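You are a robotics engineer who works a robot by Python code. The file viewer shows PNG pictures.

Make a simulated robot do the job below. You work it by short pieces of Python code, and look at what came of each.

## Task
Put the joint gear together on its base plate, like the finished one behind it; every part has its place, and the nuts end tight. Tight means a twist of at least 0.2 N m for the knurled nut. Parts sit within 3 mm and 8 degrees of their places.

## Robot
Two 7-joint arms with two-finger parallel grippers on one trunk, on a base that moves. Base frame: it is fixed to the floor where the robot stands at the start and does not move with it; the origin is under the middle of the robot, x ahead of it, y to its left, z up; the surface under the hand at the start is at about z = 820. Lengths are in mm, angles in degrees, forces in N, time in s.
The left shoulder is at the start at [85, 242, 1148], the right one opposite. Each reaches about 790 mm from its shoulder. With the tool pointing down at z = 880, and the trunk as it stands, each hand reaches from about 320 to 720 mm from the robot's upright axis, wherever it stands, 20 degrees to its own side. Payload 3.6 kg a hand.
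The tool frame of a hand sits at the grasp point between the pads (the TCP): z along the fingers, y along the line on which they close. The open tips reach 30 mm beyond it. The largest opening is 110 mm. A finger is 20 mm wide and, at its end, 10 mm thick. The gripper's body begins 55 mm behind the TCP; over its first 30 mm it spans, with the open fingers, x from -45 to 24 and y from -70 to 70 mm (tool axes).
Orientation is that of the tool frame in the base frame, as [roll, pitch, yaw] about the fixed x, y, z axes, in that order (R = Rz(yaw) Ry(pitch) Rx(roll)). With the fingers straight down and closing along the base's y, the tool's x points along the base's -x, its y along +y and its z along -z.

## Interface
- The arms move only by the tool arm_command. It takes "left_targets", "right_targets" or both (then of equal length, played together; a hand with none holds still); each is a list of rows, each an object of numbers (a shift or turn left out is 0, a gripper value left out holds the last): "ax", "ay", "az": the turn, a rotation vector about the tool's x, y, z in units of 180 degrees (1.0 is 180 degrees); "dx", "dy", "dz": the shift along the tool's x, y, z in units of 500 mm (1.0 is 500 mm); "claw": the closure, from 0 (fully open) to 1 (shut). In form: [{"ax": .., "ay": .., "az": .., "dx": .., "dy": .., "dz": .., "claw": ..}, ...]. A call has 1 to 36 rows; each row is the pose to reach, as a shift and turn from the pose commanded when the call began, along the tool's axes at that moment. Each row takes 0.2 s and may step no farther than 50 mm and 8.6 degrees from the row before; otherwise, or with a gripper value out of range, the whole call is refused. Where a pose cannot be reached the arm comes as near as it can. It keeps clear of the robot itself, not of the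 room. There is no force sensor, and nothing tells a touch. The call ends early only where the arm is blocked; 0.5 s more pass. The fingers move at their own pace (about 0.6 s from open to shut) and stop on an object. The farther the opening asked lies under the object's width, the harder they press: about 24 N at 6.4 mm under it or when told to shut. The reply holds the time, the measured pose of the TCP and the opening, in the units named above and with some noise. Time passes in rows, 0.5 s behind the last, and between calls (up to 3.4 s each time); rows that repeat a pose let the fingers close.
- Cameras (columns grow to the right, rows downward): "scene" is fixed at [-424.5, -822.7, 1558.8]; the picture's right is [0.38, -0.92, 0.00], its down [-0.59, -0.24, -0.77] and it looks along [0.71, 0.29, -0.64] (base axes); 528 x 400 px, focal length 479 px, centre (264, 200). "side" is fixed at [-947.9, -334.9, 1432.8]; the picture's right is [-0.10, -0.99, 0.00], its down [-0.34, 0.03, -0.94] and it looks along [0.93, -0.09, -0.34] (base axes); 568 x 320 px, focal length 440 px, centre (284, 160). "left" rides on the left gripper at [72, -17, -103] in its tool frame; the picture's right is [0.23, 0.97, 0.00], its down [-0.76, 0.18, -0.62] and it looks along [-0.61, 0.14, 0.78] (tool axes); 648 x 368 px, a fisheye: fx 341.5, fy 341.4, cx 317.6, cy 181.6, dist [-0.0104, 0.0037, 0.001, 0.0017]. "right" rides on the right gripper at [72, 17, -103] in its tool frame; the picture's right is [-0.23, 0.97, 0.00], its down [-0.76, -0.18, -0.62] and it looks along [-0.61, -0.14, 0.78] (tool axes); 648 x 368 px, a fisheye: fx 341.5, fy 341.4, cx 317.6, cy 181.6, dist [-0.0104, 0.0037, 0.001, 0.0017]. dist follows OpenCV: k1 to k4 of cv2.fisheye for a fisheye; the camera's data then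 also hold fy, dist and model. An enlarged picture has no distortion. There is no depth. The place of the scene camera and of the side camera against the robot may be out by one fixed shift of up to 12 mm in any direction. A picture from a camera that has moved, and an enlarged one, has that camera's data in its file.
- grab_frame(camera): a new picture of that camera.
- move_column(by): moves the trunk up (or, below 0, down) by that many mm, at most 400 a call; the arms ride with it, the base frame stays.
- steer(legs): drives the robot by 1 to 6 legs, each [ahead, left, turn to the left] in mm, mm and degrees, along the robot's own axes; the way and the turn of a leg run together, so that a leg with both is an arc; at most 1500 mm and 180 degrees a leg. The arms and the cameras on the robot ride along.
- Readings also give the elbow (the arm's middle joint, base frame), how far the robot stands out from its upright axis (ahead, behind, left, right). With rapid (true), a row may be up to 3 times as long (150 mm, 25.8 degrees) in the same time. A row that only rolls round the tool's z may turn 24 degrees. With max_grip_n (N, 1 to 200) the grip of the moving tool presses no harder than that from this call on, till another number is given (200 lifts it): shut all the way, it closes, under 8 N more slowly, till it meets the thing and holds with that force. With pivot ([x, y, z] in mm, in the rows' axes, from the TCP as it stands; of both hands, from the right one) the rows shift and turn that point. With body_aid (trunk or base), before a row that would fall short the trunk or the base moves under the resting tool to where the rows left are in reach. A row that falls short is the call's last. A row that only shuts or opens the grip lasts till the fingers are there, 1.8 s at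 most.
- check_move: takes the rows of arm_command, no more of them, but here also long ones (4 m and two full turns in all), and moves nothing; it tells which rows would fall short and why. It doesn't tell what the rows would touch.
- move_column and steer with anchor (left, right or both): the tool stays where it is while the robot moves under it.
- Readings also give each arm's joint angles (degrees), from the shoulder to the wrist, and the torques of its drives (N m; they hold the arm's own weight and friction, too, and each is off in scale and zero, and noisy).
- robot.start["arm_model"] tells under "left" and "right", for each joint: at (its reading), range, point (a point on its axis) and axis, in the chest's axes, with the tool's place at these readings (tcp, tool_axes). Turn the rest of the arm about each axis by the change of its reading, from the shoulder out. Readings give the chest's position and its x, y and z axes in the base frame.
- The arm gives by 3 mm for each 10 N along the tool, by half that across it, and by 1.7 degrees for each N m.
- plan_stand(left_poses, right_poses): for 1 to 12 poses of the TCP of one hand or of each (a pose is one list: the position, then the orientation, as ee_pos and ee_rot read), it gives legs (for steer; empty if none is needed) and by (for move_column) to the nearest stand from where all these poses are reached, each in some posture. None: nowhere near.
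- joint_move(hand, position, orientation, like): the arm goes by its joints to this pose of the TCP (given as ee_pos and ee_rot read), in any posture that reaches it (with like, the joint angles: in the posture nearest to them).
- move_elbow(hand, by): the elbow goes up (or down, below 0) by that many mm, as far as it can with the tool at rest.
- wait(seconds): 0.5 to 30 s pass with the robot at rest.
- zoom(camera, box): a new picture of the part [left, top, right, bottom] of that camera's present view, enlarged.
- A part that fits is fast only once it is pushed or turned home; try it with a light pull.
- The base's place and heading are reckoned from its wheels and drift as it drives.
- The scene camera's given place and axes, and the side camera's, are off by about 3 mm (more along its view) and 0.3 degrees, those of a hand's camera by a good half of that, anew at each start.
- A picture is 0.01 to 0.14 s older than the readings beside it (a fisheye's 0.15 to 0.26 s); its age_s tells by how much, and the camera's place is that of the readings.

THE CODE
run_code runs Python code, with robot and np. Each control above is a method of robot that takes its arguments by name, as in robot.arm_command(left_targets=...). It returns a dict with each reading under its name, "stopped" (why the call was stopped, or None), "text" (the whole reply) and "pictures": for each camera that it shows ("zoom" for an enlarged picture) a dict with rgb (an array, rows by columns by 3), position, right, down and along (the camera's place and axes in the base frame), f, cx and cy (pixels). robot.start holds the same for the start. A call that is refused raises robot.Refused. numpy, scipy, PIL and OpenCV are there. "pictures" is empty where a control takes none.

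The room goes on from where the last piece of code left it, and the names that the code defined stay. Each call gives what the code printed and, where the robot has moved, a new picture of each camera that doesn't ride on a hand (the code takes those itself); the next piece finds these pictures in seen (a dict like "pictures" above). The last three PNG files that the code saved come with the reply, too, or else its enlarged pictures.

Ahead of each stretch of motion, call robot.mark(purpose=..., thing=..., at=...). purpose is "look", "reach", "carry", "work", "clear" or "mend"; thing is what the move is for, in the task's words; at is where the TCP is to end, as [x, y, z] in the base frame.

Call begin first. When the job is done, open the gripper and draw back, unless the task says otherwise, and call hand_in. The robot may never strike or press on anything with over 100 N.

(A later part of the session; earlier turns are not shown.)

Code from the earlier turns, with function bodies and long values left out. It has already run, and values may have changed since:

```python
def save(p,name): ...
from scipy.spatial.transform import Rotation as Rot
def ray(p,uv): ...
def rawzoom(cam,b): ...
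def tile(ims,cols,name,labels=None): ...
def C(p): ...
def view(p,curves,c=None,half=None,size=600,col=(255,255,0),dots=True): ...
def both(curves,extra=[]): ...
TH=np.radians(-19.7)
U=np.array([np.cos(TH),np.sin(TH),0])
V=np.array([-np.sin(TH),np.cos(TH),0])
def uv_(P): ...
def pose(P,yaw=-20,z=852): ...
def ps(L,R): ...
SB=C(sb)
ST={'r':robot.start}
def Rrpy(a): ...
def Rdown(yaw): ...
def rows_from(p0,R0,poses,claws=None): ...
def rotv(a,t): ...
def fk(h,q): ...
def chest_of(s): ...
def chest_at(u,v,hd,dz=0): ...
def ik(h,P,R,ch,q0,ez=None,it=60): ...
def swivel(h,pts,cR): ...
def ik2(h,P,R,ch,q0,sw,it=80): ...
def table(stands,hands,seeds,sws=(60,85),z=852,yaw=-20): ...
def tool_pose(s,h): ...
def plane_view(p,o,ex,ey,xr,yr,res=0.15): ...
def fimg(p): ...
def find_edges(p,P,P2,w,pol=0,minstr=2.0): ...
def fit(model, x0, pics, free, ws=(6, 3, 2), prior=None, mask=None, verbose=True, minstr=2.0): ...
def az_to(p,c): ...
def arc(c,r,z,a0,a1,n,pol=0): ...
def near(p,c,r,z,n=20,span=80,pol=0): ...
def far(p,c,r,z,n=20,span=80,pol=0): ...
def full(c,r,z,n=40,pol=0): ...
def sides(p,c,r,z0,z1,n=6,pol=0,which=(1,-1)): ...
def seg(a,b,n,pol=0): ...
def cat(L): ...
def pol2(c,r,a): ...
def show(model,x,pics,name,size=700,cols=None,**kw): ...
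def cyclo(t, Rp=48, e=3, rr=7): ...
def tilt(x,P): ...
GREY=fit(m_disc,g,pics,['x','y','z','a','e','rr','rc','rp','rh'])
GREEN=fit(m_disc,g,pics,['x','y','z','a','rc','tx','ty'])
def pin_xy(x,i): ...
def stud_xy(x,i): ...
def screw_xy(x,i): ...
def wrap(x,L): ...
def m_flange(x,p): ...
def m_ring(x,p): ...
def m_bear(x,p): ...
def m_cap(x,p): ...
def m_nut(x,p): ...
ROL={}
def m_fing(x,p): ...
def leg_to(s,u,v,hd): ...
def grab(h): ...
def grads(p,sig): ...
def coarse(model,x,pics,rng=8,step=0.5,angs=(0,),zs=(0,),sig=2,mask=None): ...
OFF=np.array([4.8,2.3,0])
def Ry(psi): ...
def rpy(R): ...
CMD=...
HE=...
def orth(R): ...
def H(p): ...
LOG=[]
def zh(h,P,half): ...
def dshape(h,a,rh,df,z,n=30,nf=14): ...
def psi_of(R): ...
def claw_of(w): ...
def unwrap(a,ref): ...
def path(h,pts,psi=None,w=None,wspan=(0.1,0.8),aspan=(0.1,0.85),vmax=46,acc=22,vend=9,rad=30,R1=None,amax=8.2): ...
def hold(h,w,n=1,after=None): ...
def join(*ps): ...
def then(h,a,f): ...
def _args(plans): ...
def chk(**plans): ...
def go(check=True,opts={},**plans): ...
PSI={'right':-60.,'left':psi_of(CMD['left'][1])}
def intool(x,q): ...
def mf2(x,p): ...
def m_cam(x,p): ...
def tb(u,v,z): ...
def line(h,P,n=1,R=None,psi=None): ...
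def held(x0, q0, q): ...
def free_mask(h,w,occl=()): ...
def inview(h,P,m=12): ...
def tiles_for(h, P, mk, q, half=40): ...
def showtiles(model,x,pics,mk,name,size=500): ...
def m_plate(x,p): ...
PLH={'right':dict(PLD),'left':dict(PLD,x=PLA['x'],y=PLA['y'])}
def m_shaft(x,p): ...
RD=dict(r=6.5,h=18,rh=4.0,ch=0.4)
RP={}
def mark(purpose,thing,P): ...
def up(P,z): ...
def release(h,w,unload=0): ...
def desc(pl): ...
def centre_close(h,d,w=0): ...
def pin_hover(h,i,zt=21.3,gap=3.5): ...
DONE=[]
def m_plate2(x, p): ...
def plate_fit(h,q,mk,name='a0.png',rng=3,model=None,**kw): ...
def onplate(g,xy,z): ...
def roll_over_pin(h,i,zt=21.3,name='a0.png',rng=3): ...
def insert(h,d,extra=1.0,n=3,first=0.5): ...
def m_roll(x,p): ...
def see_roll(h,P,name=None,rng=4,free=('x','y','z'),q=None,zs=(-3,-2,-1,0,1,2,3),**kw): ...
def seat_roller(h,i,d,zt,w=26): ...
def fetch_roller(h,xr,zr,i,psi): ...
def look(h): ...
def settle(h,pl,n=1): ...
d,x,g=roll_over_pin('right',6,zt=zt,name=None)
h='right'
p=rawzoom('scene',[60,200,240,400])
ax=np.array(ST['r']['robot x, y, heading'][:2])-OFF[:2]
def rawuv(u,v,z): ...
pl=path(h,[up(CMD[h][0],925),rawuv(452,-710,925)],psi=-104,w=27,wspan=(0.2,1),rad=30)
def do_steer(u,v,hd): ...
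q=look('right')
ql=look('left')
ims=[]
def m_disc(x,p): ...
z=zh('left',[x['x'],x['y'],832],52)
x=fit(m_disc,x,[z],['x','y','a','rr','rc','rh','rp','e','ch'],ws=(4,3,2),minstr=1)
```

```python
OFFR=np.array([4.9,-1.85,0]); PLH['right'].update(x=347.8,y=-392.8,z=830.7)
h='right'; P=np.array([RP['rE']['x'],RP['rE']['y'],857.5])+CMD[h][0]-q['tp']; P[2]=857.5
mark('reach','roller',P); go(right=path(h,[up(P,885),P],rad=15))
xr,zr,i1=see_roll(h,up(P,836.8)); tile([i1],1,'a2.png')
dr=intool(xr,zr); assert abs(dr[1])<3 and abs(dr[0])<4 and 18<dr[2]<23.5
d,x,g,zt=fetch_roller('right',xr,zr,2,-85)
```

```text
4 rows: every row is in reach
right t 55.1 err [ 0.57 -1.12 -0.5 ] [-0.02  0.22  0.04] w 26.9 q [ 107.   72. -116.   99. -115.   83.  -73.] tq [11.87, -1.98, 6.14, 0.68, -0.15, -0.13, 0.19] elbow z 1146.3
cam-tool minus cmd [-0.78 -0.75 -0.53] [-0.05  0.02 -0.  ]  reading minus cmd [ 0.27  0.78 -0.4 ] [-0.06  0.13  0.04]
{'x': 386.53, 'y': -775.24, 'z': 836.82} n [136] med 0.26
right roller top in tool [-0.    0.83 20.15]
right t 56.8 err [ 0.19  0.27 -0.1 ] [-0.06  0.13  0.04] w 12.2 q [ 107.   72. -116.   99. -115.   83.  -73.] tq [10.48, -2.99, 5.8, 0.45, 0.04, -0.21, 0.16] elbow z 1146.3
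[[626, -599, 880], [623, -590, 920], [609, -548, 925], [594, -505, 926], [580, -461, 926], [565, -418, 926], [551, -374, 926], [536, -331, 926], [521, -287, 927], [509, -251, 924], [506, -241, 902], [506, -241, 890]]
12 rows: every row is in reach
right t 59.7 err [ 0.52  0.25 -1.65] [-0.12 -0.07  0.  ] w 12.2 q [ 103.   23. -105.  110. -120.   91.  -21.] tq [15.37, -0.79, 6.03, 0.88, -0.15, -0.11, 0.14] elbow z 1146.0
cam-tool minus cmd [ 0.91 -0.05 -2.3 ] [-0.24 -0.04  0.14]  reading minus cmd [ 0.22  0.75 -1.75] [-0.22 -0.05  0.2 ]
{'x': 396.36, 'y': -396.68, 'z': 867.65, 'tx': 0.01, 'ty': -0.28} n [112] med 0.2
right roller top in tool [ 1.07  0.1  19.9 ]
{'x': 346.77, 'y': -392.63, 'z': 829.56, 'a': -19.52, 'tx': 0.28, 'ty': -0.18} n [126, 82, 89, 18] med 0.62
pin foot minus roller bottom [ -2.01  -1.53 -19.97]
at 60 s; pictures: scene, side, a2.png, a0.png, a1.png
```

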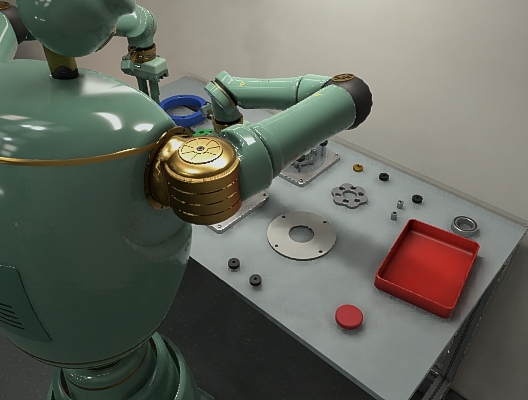

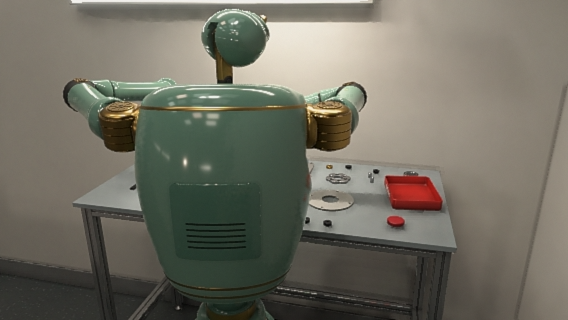

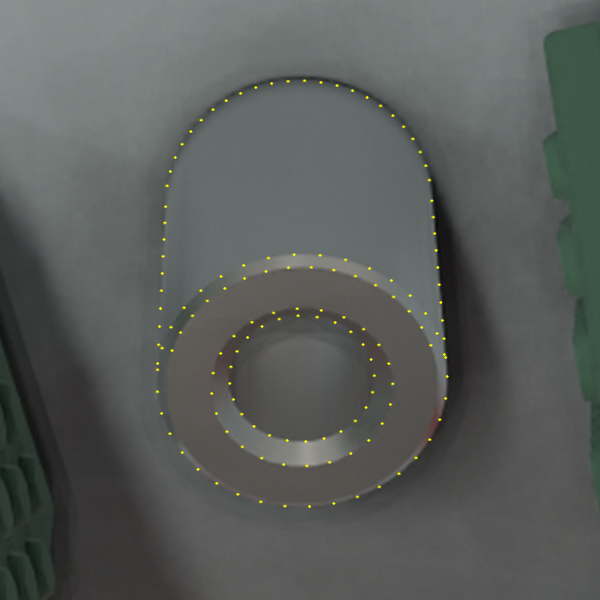

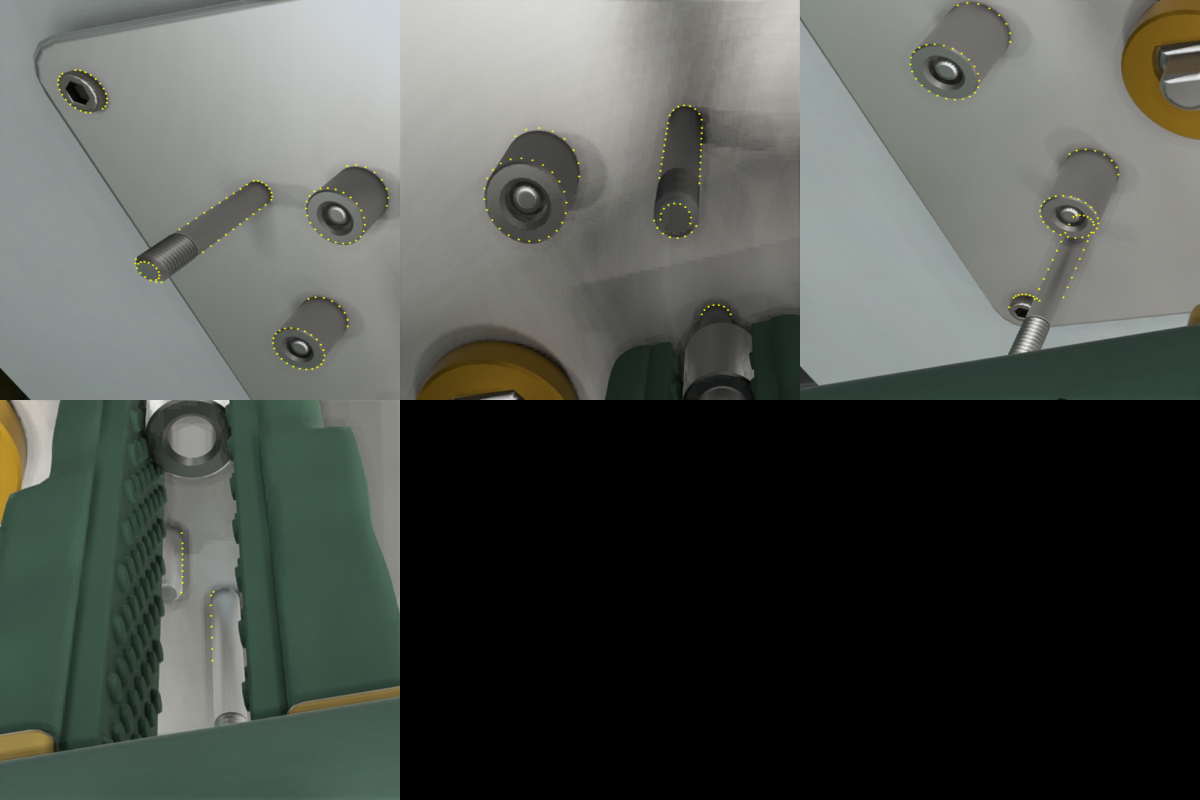

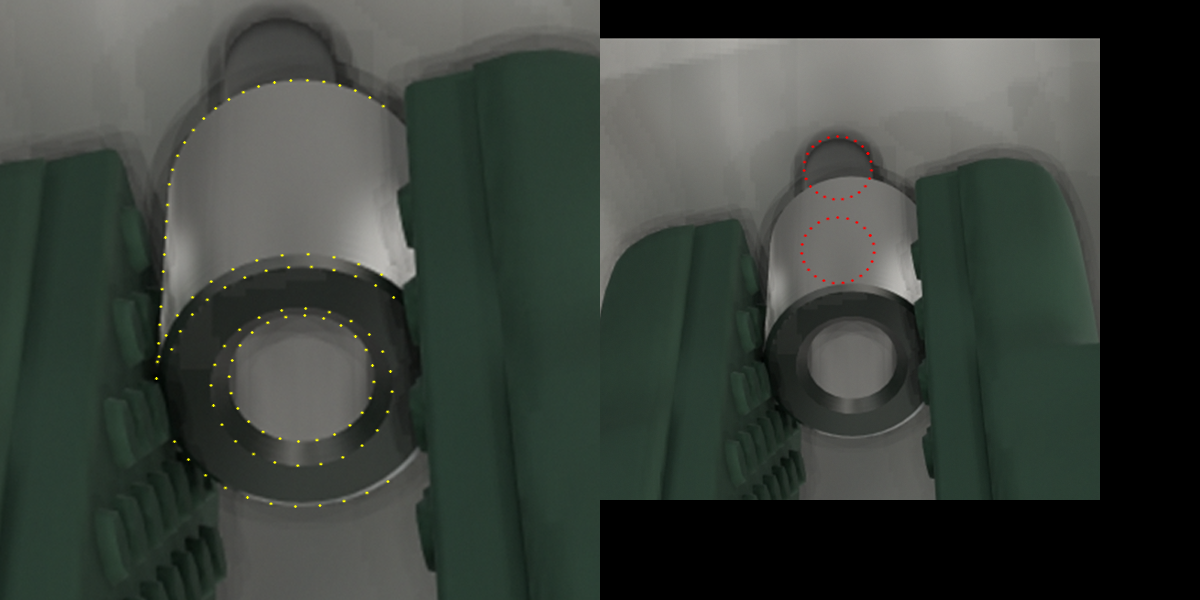

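```python
def seat_roller(h,i,d,zt,w=26):
    r=go(**{h:insert(h,d,extra=0.6,first=max(0.5,-d[2]-18.5))})
    dd,x,g=roll_over_pin(h,i,zt=zt,name=None)
    if abs(dd[2])>2 or np.hypot(dd[0],dd[1])>1.3 or r['stopped']: raise RuntimeError('roller not seated')
    DONE.append(i); mark('clear','roller',up(CMD[h][0],900)); go(check=False,**{h:release(h,w)})
def reach_roller(h,n,psi):
    P=np.array([RP[n]['x'],RP[n]['y'],857.5]); mark('reach','roller',P)
    pl=path(h,[up(CMD[h][0],924),up(P,918),P],rad=28,psi=psi); desc(pl); go(**{h:pl})
    xr,zr,i1=see_roll(h,up(P,836.8)); tile([i1],1,'a2.png')
    dr=intool(xr,zr); assert abs(dr[1])<3.5 and abs(dr[0])<4 and 18<dr[2]<23.5
    return xr,zr
seat_roller(h,2,d,zt)
xr,zr=reach_roller(h,'rD',-80)
d,x,g,zt=fetch_roller(h,xr,zr,1,-66)
```

```text
4 rows: every row is in reach
right t 61.3 err [ 1.13  1.38 -0.08] [-0.19  0.05  0.2 ] w 12.2 q [ 101.   23. -106.  109. -122.   89.  -20.] tq [13.67, -1.69, 4.95, 0.6, -0.27, -0.35, 0.21] elbow z 1139.4
cam-tool minus cmd [0.82 0.45 0.62] [-0.24  0.04  0.19]  reading minus cmd [ 1.13  1.38 -0.08] [-0.19  0.05  0.2 ]
{'x': 394.33, 'y': -397.53, 'z': 850.35, 'tx': 0.47, 'ty': -0.44} n [113] med 0.31
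right roller top in tool [ 1.25  0.15 19.55]
{'x': 346.14, 'y': -392.22, 'z': 831.52, 'a': -19.56, 'tx': 0.37, 'ty': -0.36} n [133, 69, 72, 13, 71] med 0.69
pin foot minus roller bottom [-0.65 -0.43 -0.57]
right t 62.3 err [-0.67  0.38 -2.18] [-0.19  0.05  0.2 ] w 25.9 q [ 101.   23. -106.  109. -122.   89.  -20.] tq [15.23, -0.86, 6.01, 0.98, -0.13, -0.1, 0.19] elbow z 1135.8
[[505, -243, 890], [512, -258, 922], [531, -296, 923], [550, -335, 922], [569, -374, 922], [588, -413, 921], [607, -452, 920], [626, -490, 920], [645, -529, 919], [664, -568, 918], [676, -592, 898], [676, -593, 872], [676, -593, 858]]
13 rows: every row is in reach
right t 65.4 err [ 1.28  2.4  -1.8 ] [0.02 0.1  0.  ] w 25.9 q [ 105.   64. -116.   86. -109.   82.  -89.] tq [13.19, -1.87, 5.97, -0.04, -0.21, -0.18, 0.2] elbow z 1145.9
cam-tool minus cmd [ 1.62  0.51 -2.78] [-0.08  0.04  0.12]  reading minus cmd [ 1.58  2.5  -1.8 ] [ 0.  0. -0.]
{'x': 436.94, 'y': -786.23, 'z': 835.74} n [142] med 0.25
right roller top in tool [-1.06 -1.43 18.99]
right t 66.5 err [ 1.46  1.3  -0.7 ] [0.02 0.1  0.  ] w 11.7 q [ 105.   64. -116.   86. -110.   82.  -89.] tq [13.72, -2.05, 5.92, -0.23, -0.08, -0.07, 0.15] elbow z 1148.8
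[[675, -594, 879], [672, -588, 919], [650, -551, 925], [628, -513, 926], [606, -474, 926], [584, -435, 926], [562, -397, 926], [540, -358, 927], [518, -320, 927], [500, -289, 922], [496, -282, 901], [496, -282, 889]]
12 rows: every row is in reach
right t 69.3 err [ 0.12  1.92 -0.59] [0.09 0.11 0.3 ] w 11.7 q [ 105.   30. -108.  118. -120.   89.  -38.] tq [14.49, -1.09, 5.76, 1.01, -0.2, -0.18, 0.19] elbow z 1158.9
cam-tool minus cmd [ 0.16  1.22 -1.5 ] [0.02 0.06 0.26]  reading minus cmd [ 0.22  1.72 -0.49] [0.09 0.11 0.3 ]
{'x': 371.93, 'y': -431.39, 'z': 868.68, 'tx': 0.14, 'ty': 0.01} n [108] med 0.24
right roller top in tool [-0.21  0.1  18.51]
{'x': 346.25, 'y': -391.71, 'z': 830.93, 'a': -19.71, 'tx': 0.31, 'ty': 0.01} n [94, 37, 40, 68] med 0.75
pin foot minus roller bottom [ -0.44  -1.19 -19.97]
at 70 s; pictures: scene, side, a2.png, a0.png, a1.png
```

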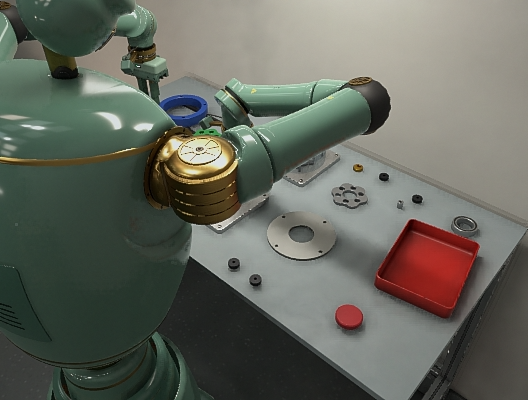

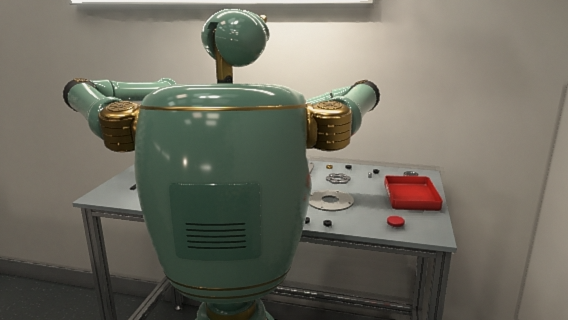

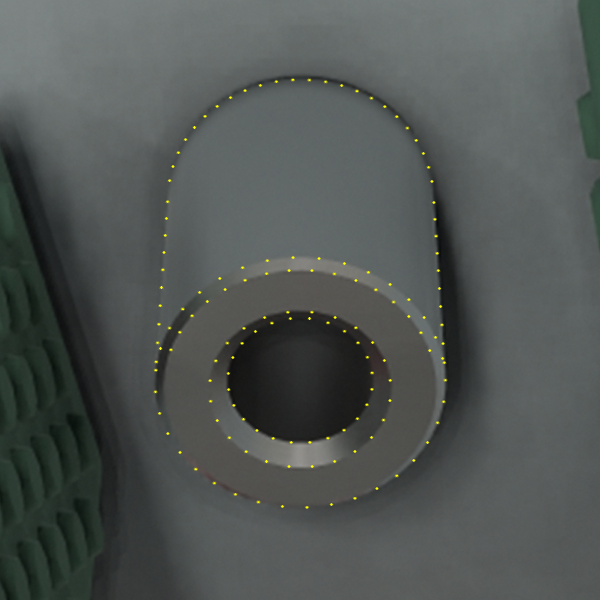

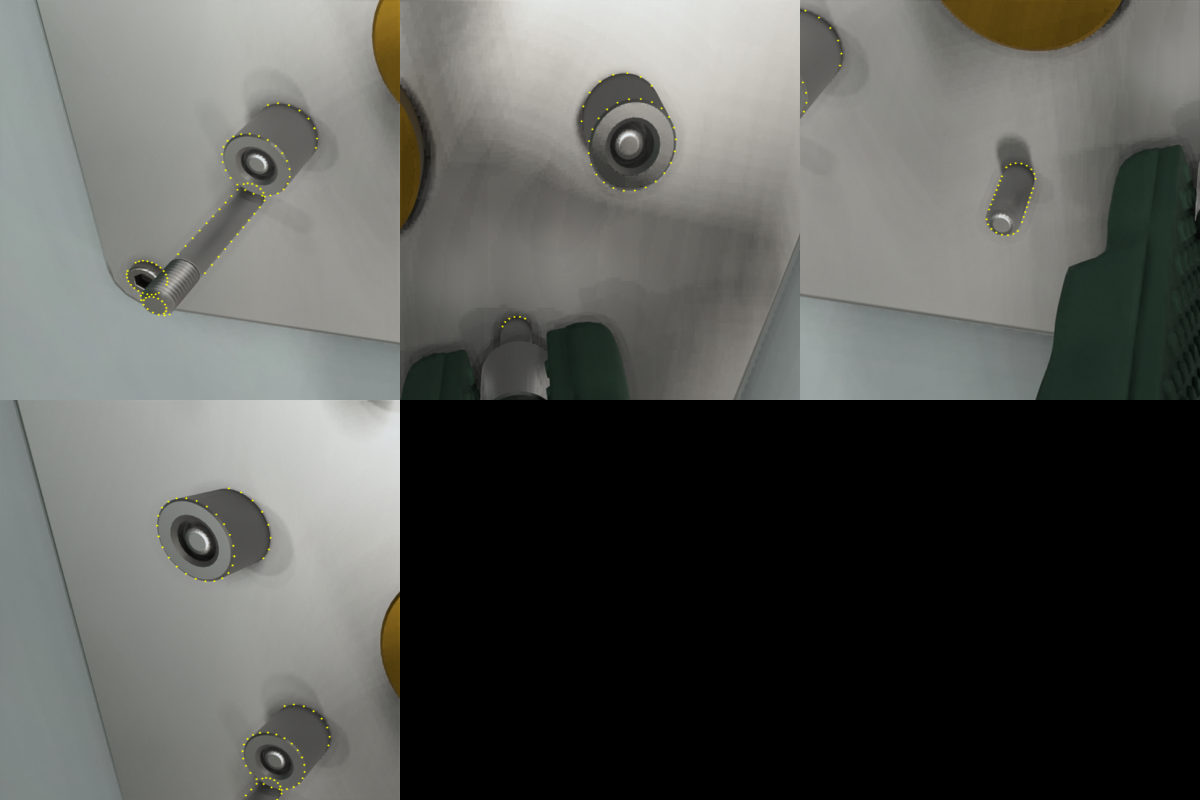

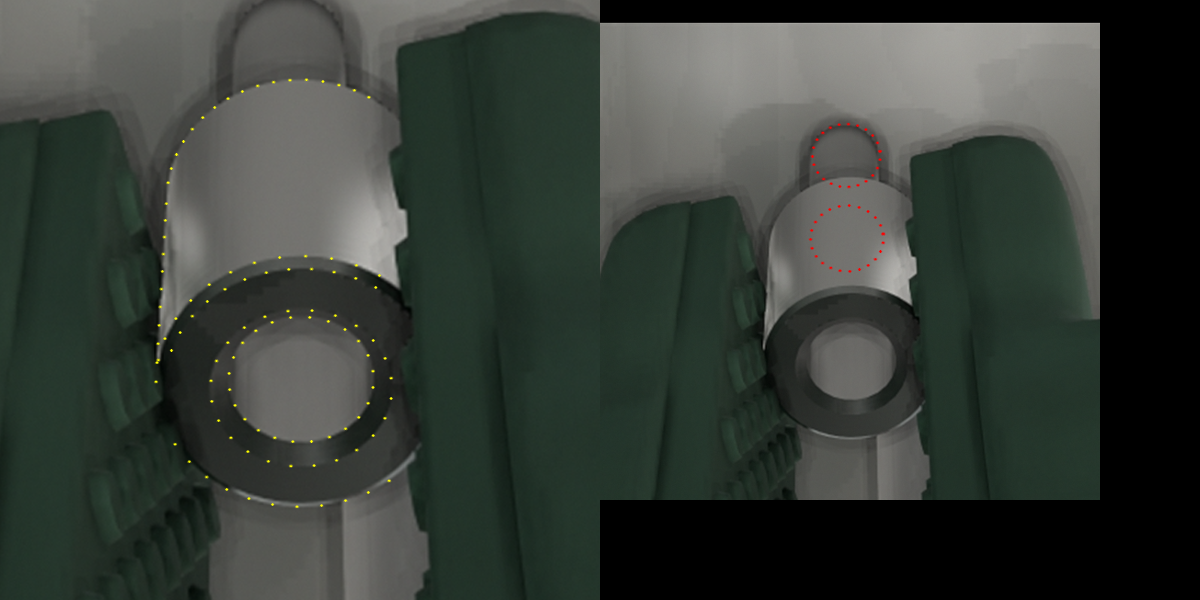

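```python
seat_roller(h,1,d,zt,w=24)
CMD['right']=(CMD['right'][0]+[0.6,1.1,-1.3],CMD['right'][1])
RP['rC']['x']-=0.3
xr,zr=reach_roller(h,'rC',-70)
d,x,g,zt=fetch_roller(h,xr,zr,0,-80)
```

```text
4 rows: every row is in reach
right t 70.9 err [0.56 0.51 0.08] [-0.01  0.1   0.3 ] w 11.7 q [ 102.   30. -109.  117. -122.   87.  -38.] tq [13.85, -1.49, 5.04, 0.3, -0.36, -0.25, 0.15] elbow z 1144.2
cam-tool minus cmd [ 0.    0.71 -1.05] [-0.1   0.17  0.18]  reading minus cmd [0.56 0.51 0.08] [0.08 0.21 0.3 ]
{'x': 371.34, 'y': -432.81, 'z': 849.1, 'tx': 0.65, 'ty': -0.1} n [112] med 0.4
right roller top in tool [ 0.11  0.17 17.97]
{'x': 346.07, 'y': -392.12, 'z': 830.62, 'a': -19.72, 'tx': 0.08, 'ty': -0.02} n [94, 36, 31, 55] med 0.74
pin foot minus roller bottom [-0.07 -0.34 -0.52]
right t 72.0 err [ 0.26  0.01 -0.42] [0.08 0.21 0.3 ] w 23.6 q [ 102.   30. -109.  117. -122.   87.  -38.] tq [14.35, -1.18, 5.69, 1.07, -0.12, -0.09, 0.16] elbow z 1145.1
[[496, -282, 890], [507, -297, 923], [535, -334, 923], [562, -371, 922], [590, -407, 921], [617, -444, 921], [645, -481, 920], [672, -517, 919], [700, -554, 919], [720, -581, 902], [721, -583, 873], [721, -583, 858]]
12 rows: every row is in reach
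right t 74.8 err [ 0.39 -0.21  1.6 ] [ 0.1  0.1 -0.2] w 23.6 q [ 103.   56. -114.   72. -105.   83. -106.] tq [14.91, -1.24, 5.51, -0.28, -0.19, -0.16, 0.2] elbow z 1139.5
cam-tool minus cmd [-0.23 -1.31  1.01] [0.   0.06 0.08]  reading minus cmd [ 0.39 -0.11  1.5 ] [-0.   0.  -0.1]
{'x': 482.27, 'y': -791.9, 'z': 837.24} n [133] med 0.21
right roller top in tool [ 1.    0.22 21.28]
right t 76.1 err [-0.01  0.19  1.4 ] [-0.   0.1 -0.1] w 11.2 q [ 103.   56. -114.   72. -106.   83. -106.] tq [15.61, -1.45, 5.48, -0.52, -0.04, -0.05, 0.12] elbow z 1143.2
[[721, -583, 878], [718, -579, 916], [690, -550, 925], [661, -518, 925], [632, -487, 926], [603, -456, 926], [573, -424, 926], [544, -393, 926], [515, -361, 927], [486, -330, 927], [463, -306, 923], [458, -300, 902], [458, -300, 891]]
13 rows: every row is in reach
right t 79.2 err [-1.72 -0.2   0.82] [-0.2   0.03  0.3 ] w 11.2 q [ 103.   33. -107.  127. -125.   91.  -18.] tq [13.18, -1.0, 5.36, 1.39, -0.21, -0.2, 0.21] elbow z 1154.3
cam-tool minus cmd [-1.41 -0.23  0.25] [-0.12  0.17  0.3 ]  reading minus cmd [-1.72 -0.5   0.82] [-0.2   0.03  0.3 ]
{'x': 328.52, 'y': -435.57, 'z': 870.5, 'tx': 0.01, 'ty': 0.09} n [113] med 0.21
right roller top in tool [ 1.23  0.06 20.72]
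{'x': 346.27, 'y': -391.55, 'z': 831.05, 'a': -19.69, 'tx': 0.19, 'ty': -0.03} n [92, 91, 68, 16] med 0.65
pin foot minus roller bottom [  1.61  -1.18 -21.61]
at 80 s; pictures: scene, side, a2.png, a0.png, a1.png
```

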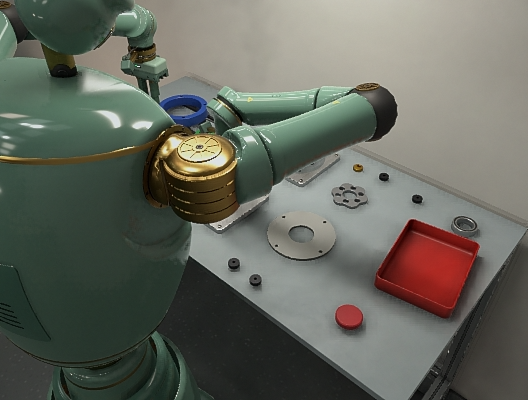

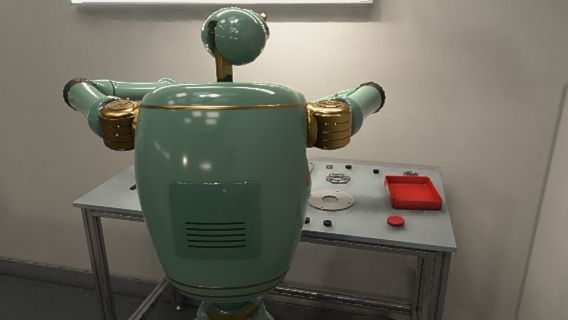

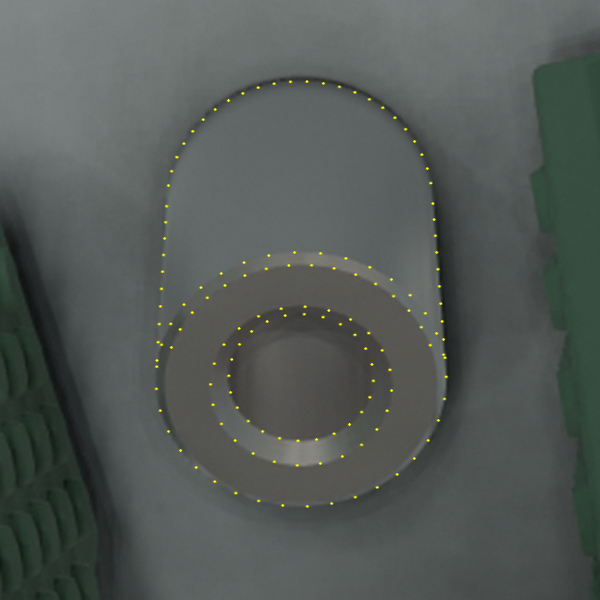

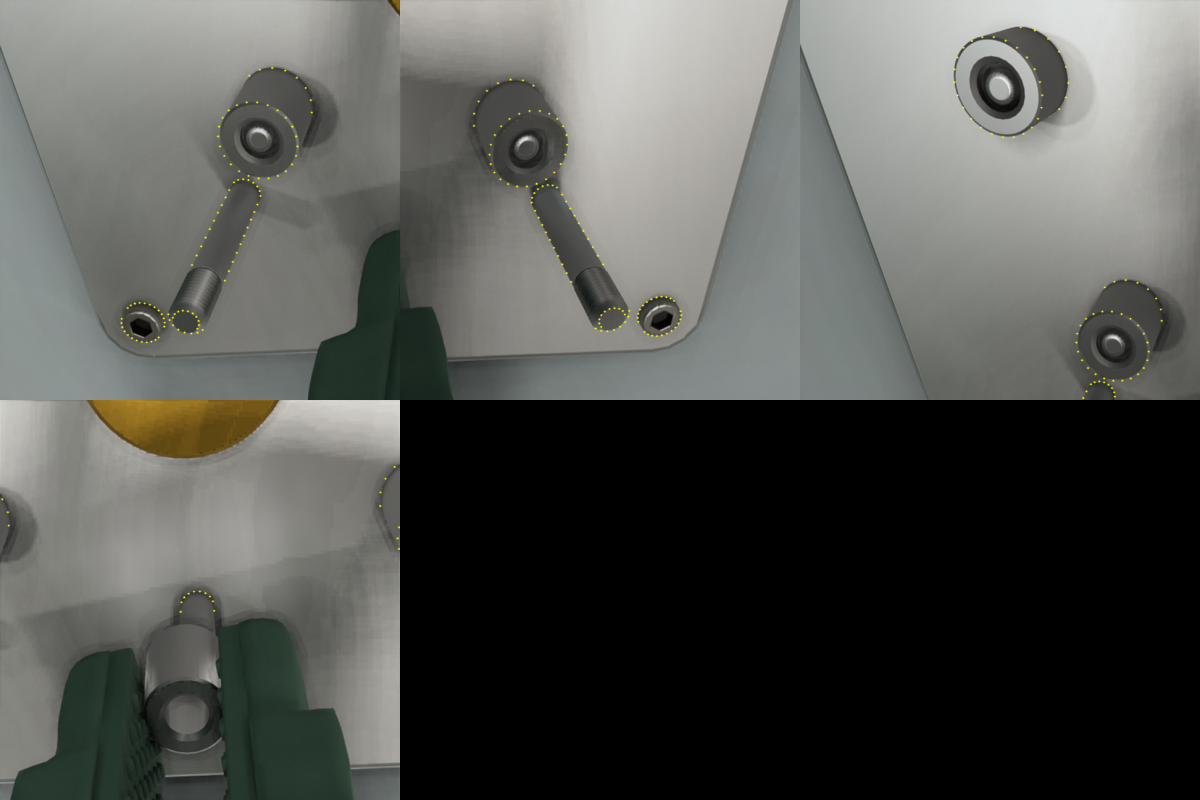

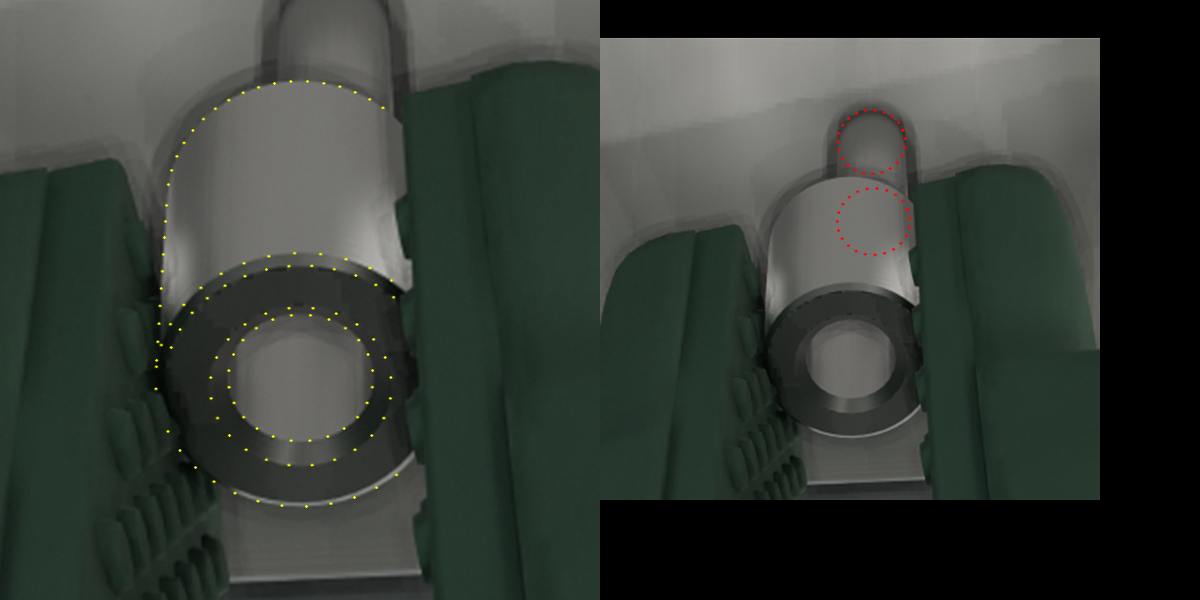

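```python
seat_roller(h,0,d,zt,w=24)
DD=dict(Rp=48,e=3.5,rr=7.0,ch=0.6,rp=27.5,rh=6.9)
x=dict(DD,x=GREY['x']+4.9,y=GREY['y']-1.8,z=828,a=GREY['a']+0.1,ph=0,rc=16.8)
psi=x['a']+30-60-90-np.degrees(TH); print(psi)
R=Ry(psi); P=np.array([x['x'],x['y'],819+4+30])-5*R[:,0]
mark('reach','grey cycloid disc',P)
pl=path(h,[up(CMD[h][0],924),up(P,910),P],rad=28,psi=psi,w=103,wspan=(0.25,1)); desc(pl); go(right=pl)
def see_disc(h,x,q,rng=4,free=('x','y','z','a'),angs=(-1,0,1),zs=(-2,-1,0,1,2),occl=(),name='a1.png'):
    mk=free_mask(h,ST['r'][h+'_gripper_width']+2,occl); TP=tiles_for(h,m_disc(x,q)[0],mk,q,half=55)
    x=coarse(m_disc,x,TP,rng,0.25,angs=angs,zs=zs,sig=2,mask=mk); x=fit(m_disc,x,TP,list(free),ws=(5,3,2),mask=mk,minstr=1)
    if name: showtiles(m_disc,x,TP,mk,name,600)
    print('disc in tool',intool(x,q),'angle to tool',(x['a']-np.degrees(np.arctan2(q['tR'][1,1],q['tR'][0,1]))+30)%60-30); return x
q=look(h); X=see_disc(h,x,q)
```

```text
4 rows: every row is in reach
right t 80.7 err [-0.23  0.08  1.84] [-0.15  0.33  0.3 ] w 11.2 q [ 101.   32. -109.  126. -127.   90.  -18.] tq [14.6, -1.34, 6.06, 0.55, -0.73, -0.54, 0.13] elbow z 1139.0
cam-tool minus cmd [-0.38 -0.98  0.13] [-0.13  0.27  0.3 ]  reading minus cmd [-0.13  0.08  1.84] [-0.15  0.33  0.4 ]
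{'x': 331.05, 'y': -437.61, 'z': 847.96, 'tx': -0.02, 'ty': 0.48} n [112] med 0.32
right roller top in tool [ 1.12  0.02 20.93]
{'x': 346.91, 'y': -392.31, 'z': 830.34, 'a': -19.71, 'tx': 0.33, 'ty': -0.1} n [98, 89, 51, 56] med 0.88
pin foot minus roller bottom [-0.19  0.12  0.09]
right t 81.9 err [ 1.07  0.68 -0.26] [-0.13  0.43 -0.4 ] w 23.6 q [ 101.   32. -108.  125. -127.   90.  -18.] tq [13.66, -1.04, 5.24, 1.72, -0.2, -0.09, 0.21] elbow z 1139.4
-104.49941209186768
[[459, -300, 891], [474, -313, 922], [508, -341, 921], [543, -370, 919], [577, -399, 916], [611, -427, 914], [646, -456, 912], [671, -477, 895], [673, -479, 868], [673, -479, 853]]
10 rows: every row is in reach
right t 84.2 err [1.01 0.82 0.5 ] [ 0.22  0.33 -0.  ] w 102.5 q [ 100.   52. -109.   89. -114.   84.  -50.] tq [14.97, -1.67, 6.15, 0.38, -0.17, -0.19, 0.21] elbow z 1139.1
cam-tool minus cmd [ 1.3  -0.42 -0.94] [-0.11  0.17  0.18]  reading minus cmd [0.91 1.32 0.5 ] [0.2  0.11 0.1 ]
{'x': 474.29, 'y': -674.0, 'z': 826.93, 'a': -4.16} n [278, 254, 162] med 0.38
disc in tool [ 3.96 -1.26 25.12] angle to tool 29.86322142913498
at 85 s; pictures: scene, side, a1.png
```

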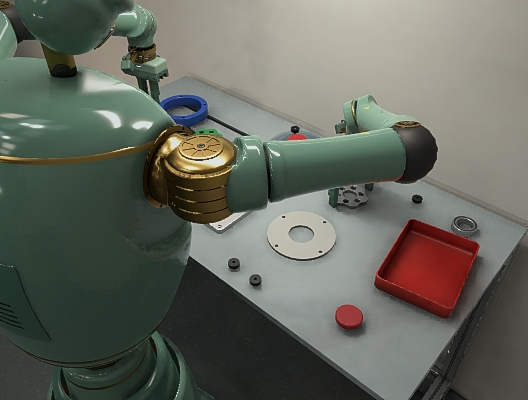

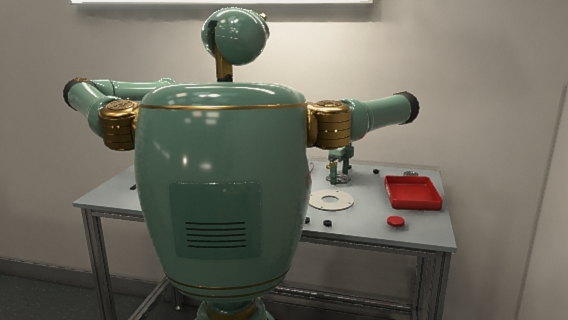

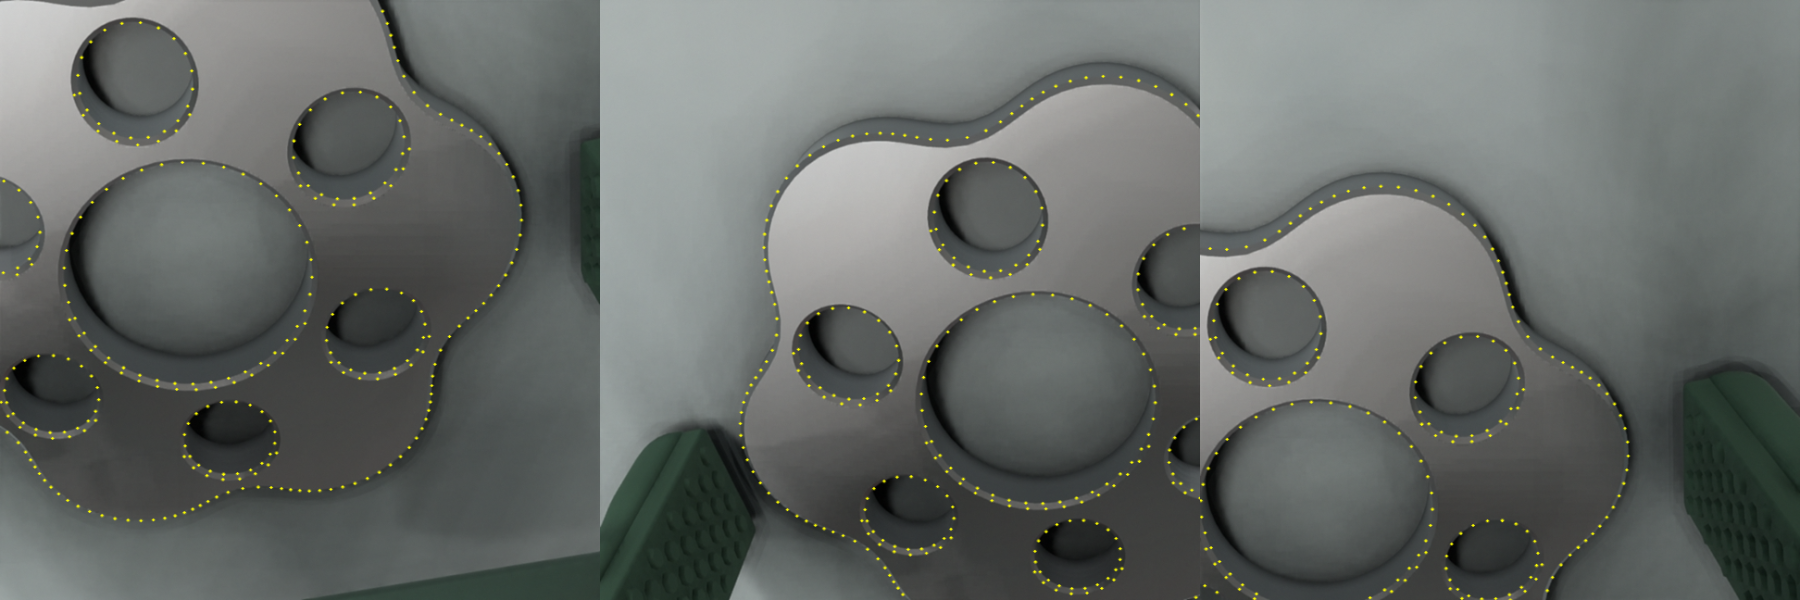

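```python
dd=intool(X,q); q0=q
go(check=False,right=centre_close(h,[dd[0]-5,dd[1],dd[2]-23.0]))
def m_disc(x,p):
    c=(x['x'],x['y']); t=np.linspace(0,2*np.pi,150,endpoint=False); a=np.radians(x['a']+x['ph']); R=np.array([[np.cos(a),-np.sin(a)],[np.sin(a),np.cos(a)]]); ch=x['ch']
    f=lambda t,d,z:np.c_[cyclo(t,x['Rp'],x['e'],x['rr']+d)@R.T+c,np.full(len(t),z)]
    L=[(f(t,0,x['z']-ch),f(t+1e-3,0,x['z']-ch),np.zeros(len(t))),full(c,x['rc'],x['z']-ch,40),far(p,c,x['rc']+ch,x['z'],24,110)]
    t2=np.radians(az_to(p,c))-a+np.radians(np.linspace(-100,100,60)); L.append((f(t2,ch,x['z']),f(t2+1e-3,ch,x['z']),np.zeros(60)))
    for i in range(6):
        q_=pol2(c,x['rp'],x['a']+60*i); L+=[full(q_,x['rh'],x['z']-ch,20),far(p,q_,x['rh']+ch,x['z'],12,110)]
    return wrap(x,L)
q=look(h); P=q['tp']+q['tR']@[5,0,23]; x=dict(X,x=P[0],y=P[1],z=P[2],tx=0,ty=0)
X=see_disc(h,x,q,rng=2,free=('x','y','z','a','tx','ty','rr','rc','rh','ch','e'))
```

```text
right t 85.8 err [-0.07 -0.03  0.52] [0.28 0.05 0.1 ] w 88.3 q [ 100.   52. -109.   89. -114.   84.  -49.] tq [14.43, -0.55, 5.29, 0.02, 0.0, 0.21, 0.22] elbow z 1133.5
cam-tool minus cmd [ 0.72  0.06 -0.44] [0.12 0.04 0.15]  reading minus cmd [-0.37 -0.13  0.42] [0.28 0.05 0.1 ]
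{'x': 474.03, 'y': -673.05, 'z': 826.91, 'a': -4.18, 'tx': 0.28, 'ty': -0.27, 'rr': 6.99, 'rc': 16.82, 'rh': 6.93, 'ch': 0.7, 'e': 3.46} n [349, 301, 197] med 0.15
disc in tool [ 5.45  0.01 23.53] angle to tool 29.865520105375893
at 86 s; pictures: scene, side, a1.png
```

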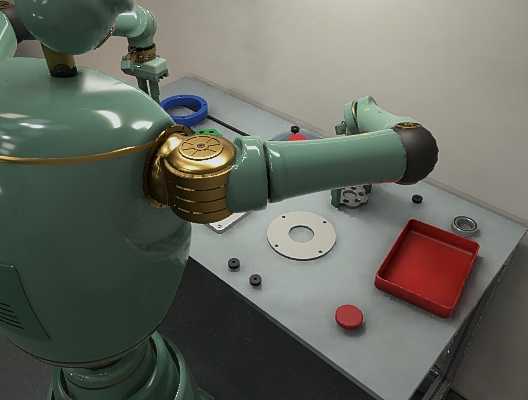

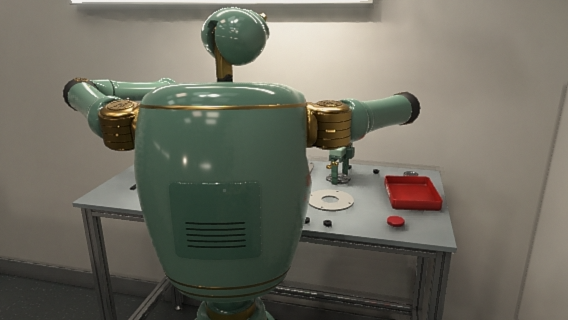

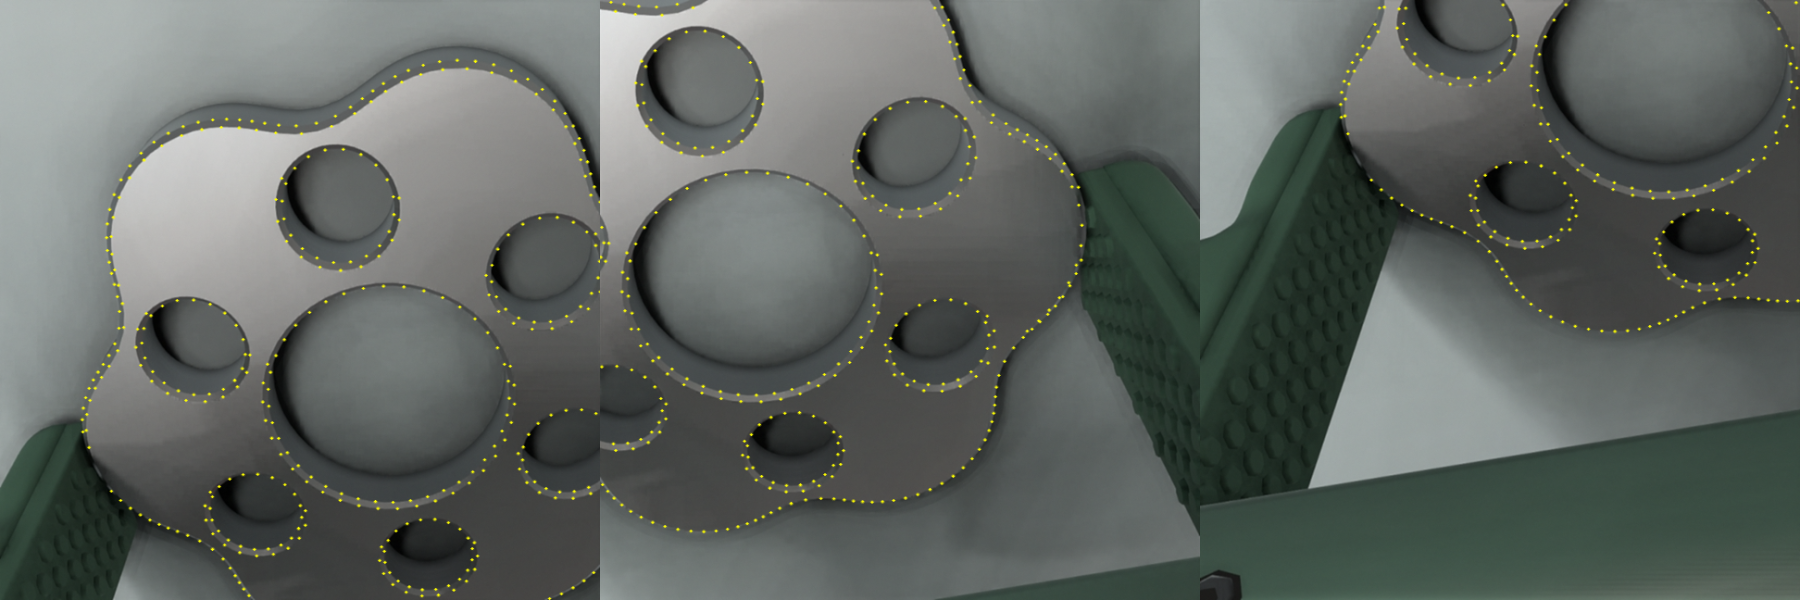

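```python
DD.update(ch=0.7,rh=6.92)
for hh in ['left','right']:
    v=np.array([e['R'].T@[e['plate']['tx'],e['plate']['ty'],0] for e in LOG if e['h']==hh and 'plate' in e]); print(hh,len(v),v.mean(0),v.std(0))
    m=Rot.from_rotvec(np.radians(-v.mean(0))).as_matrix(); pv=np.array([0,0,30.])
    if hh=='right': inT=pv+m@(intool(X,q)-pv)
    HE[hh]['R']=HE[hh]['R']@m.T; HE[hh]['t']=pv+m@(HE[hh]['t']-pv); print(HE[hh]['t'])
print(inT)
pa=-19.65; PLH['right'].update(x=346.5,y=-392.1,z=830.8,a=pa)
def dirv(a): return np.array([np.cos(np.radians(a)),np.sin(np.radians(a)),0])
dpsi=((pa+90)-X['a']+30)%60-30; psi=PSI[h]+dpsi; print(dpsi,psi)
c=np.array([346.5,-392.1,830.8+21.5+8.8])-3.5*dirv(pa+90); P=c-Ry(psi)@inT
mark('carry','grey cycloid disc',P+[0,0,-21.5])
pl=path(h,[up(CMD[h][0],924),up(P,924),P],rad=24,psi=psi,vend=7); desc(pl); r=go(right=pl)
q0=q; q=look(h); save(q,'a2.png'); X=see_disc(h,held(X,q0,q),q,rng=2,free=('x','y','z','a','tx','ty'))
def m_plate3(x,p):
    # studs, screws and the pin tips inside the rollers
    P=[m_plate(dict(x,pins=[]),p)]
    for i in x.get('rolls',range(7)):
        c=pin_xy(x,i); P.append(wrap(x,[full(c,6.5,x['z']+17.6,10),near(p,c,6.5,x['z']+0.4,4,70)]))
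    return cat(P)
mk=free_mask(h,r['right_gripper_width'],[(X['x'],X['y'],45.5,X['z']-9,X['z'])]); g=plate_fit(h,q,mk,model=m_plate3)
def disc_err(X,g,side,zseat,th=8.8):
    t=onplate(g,pol2((g['x'],g['y']),3.5*side,g['a']+90),zseat); b=tilt(X,np.array([[X['x'],X['y'],X['z']-th]]))[0]
    da=(g['a']+90-X['a']+30)%60-30; print('seat minus disc',t-b,'turn',da,'tilt',X['tx']-g['tx'],X['ty']-g['ty']); return t-b,da
d,da=disc_err(X,g,-1,0)
```

```text
left 4 [ 0.16 -0.02  0.  ] [0.04 0.06 0.  ]
[  69.86  -17.73 -102.17]
right 17 [-0.1   0.28 -0.  ] [0.09 0.1  0.  ]
[  72.25   15.99 -103.02]
[ 5.48  0.02 23.56]
14.529067104353146 -89.97034498751454
[[671, -479, 872], [670, -478, 912], [642, -450, 924], [612, -418, 924], [581, -387, 924], [550, -356, 924], [520, -324, 924], [489, -293, 924], [464, -267, 920], [458, -261, 897], [458, -261, 885]]
11 rows: every row is in reach
right t 88.9 err [-0.36 -0.05  0.64] [ 0.    0.   -0.33] w 88.3 q [ 101.   26. -105.  121. -125.   92.   -7.] tq [14.74, -0.85, 6.34, 1.24, -0.11, -0.19, 0.14] elbow z 1140.6
cam-tool minus cmd [ 0.9  -1.08 -0.18] [-0.1  -0.04 -0.22]  reading minus cmd [-0.46 -0.25  0.74] [ 0.    0.   -0.23]
{'x': 346.27, 'y': -396.53, 'z': 860.96, 'a': 9.99, 'tx': -0.07, 'ty': -0.14} n [333, 301, 192] med 0.2
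disc in tool [ 5.48  0.03 23.52] angle to tool 29.87877358306958
{'x': 346.66, 'y': -392.9, 'z': 830.01, 'a': -19.57, 'tx': -0.07, 'ty': 0.08} n [75, 37, 21, 12, 39] med 0.3
seat minus disc [ -0.81   0.34 -22.14] turn 0.4388681552209164 tilt 0.0041914207859224395 -0.21660332360743312
at 89 s; pictures: scene, side, a2.png, a1.png, a0.png
```

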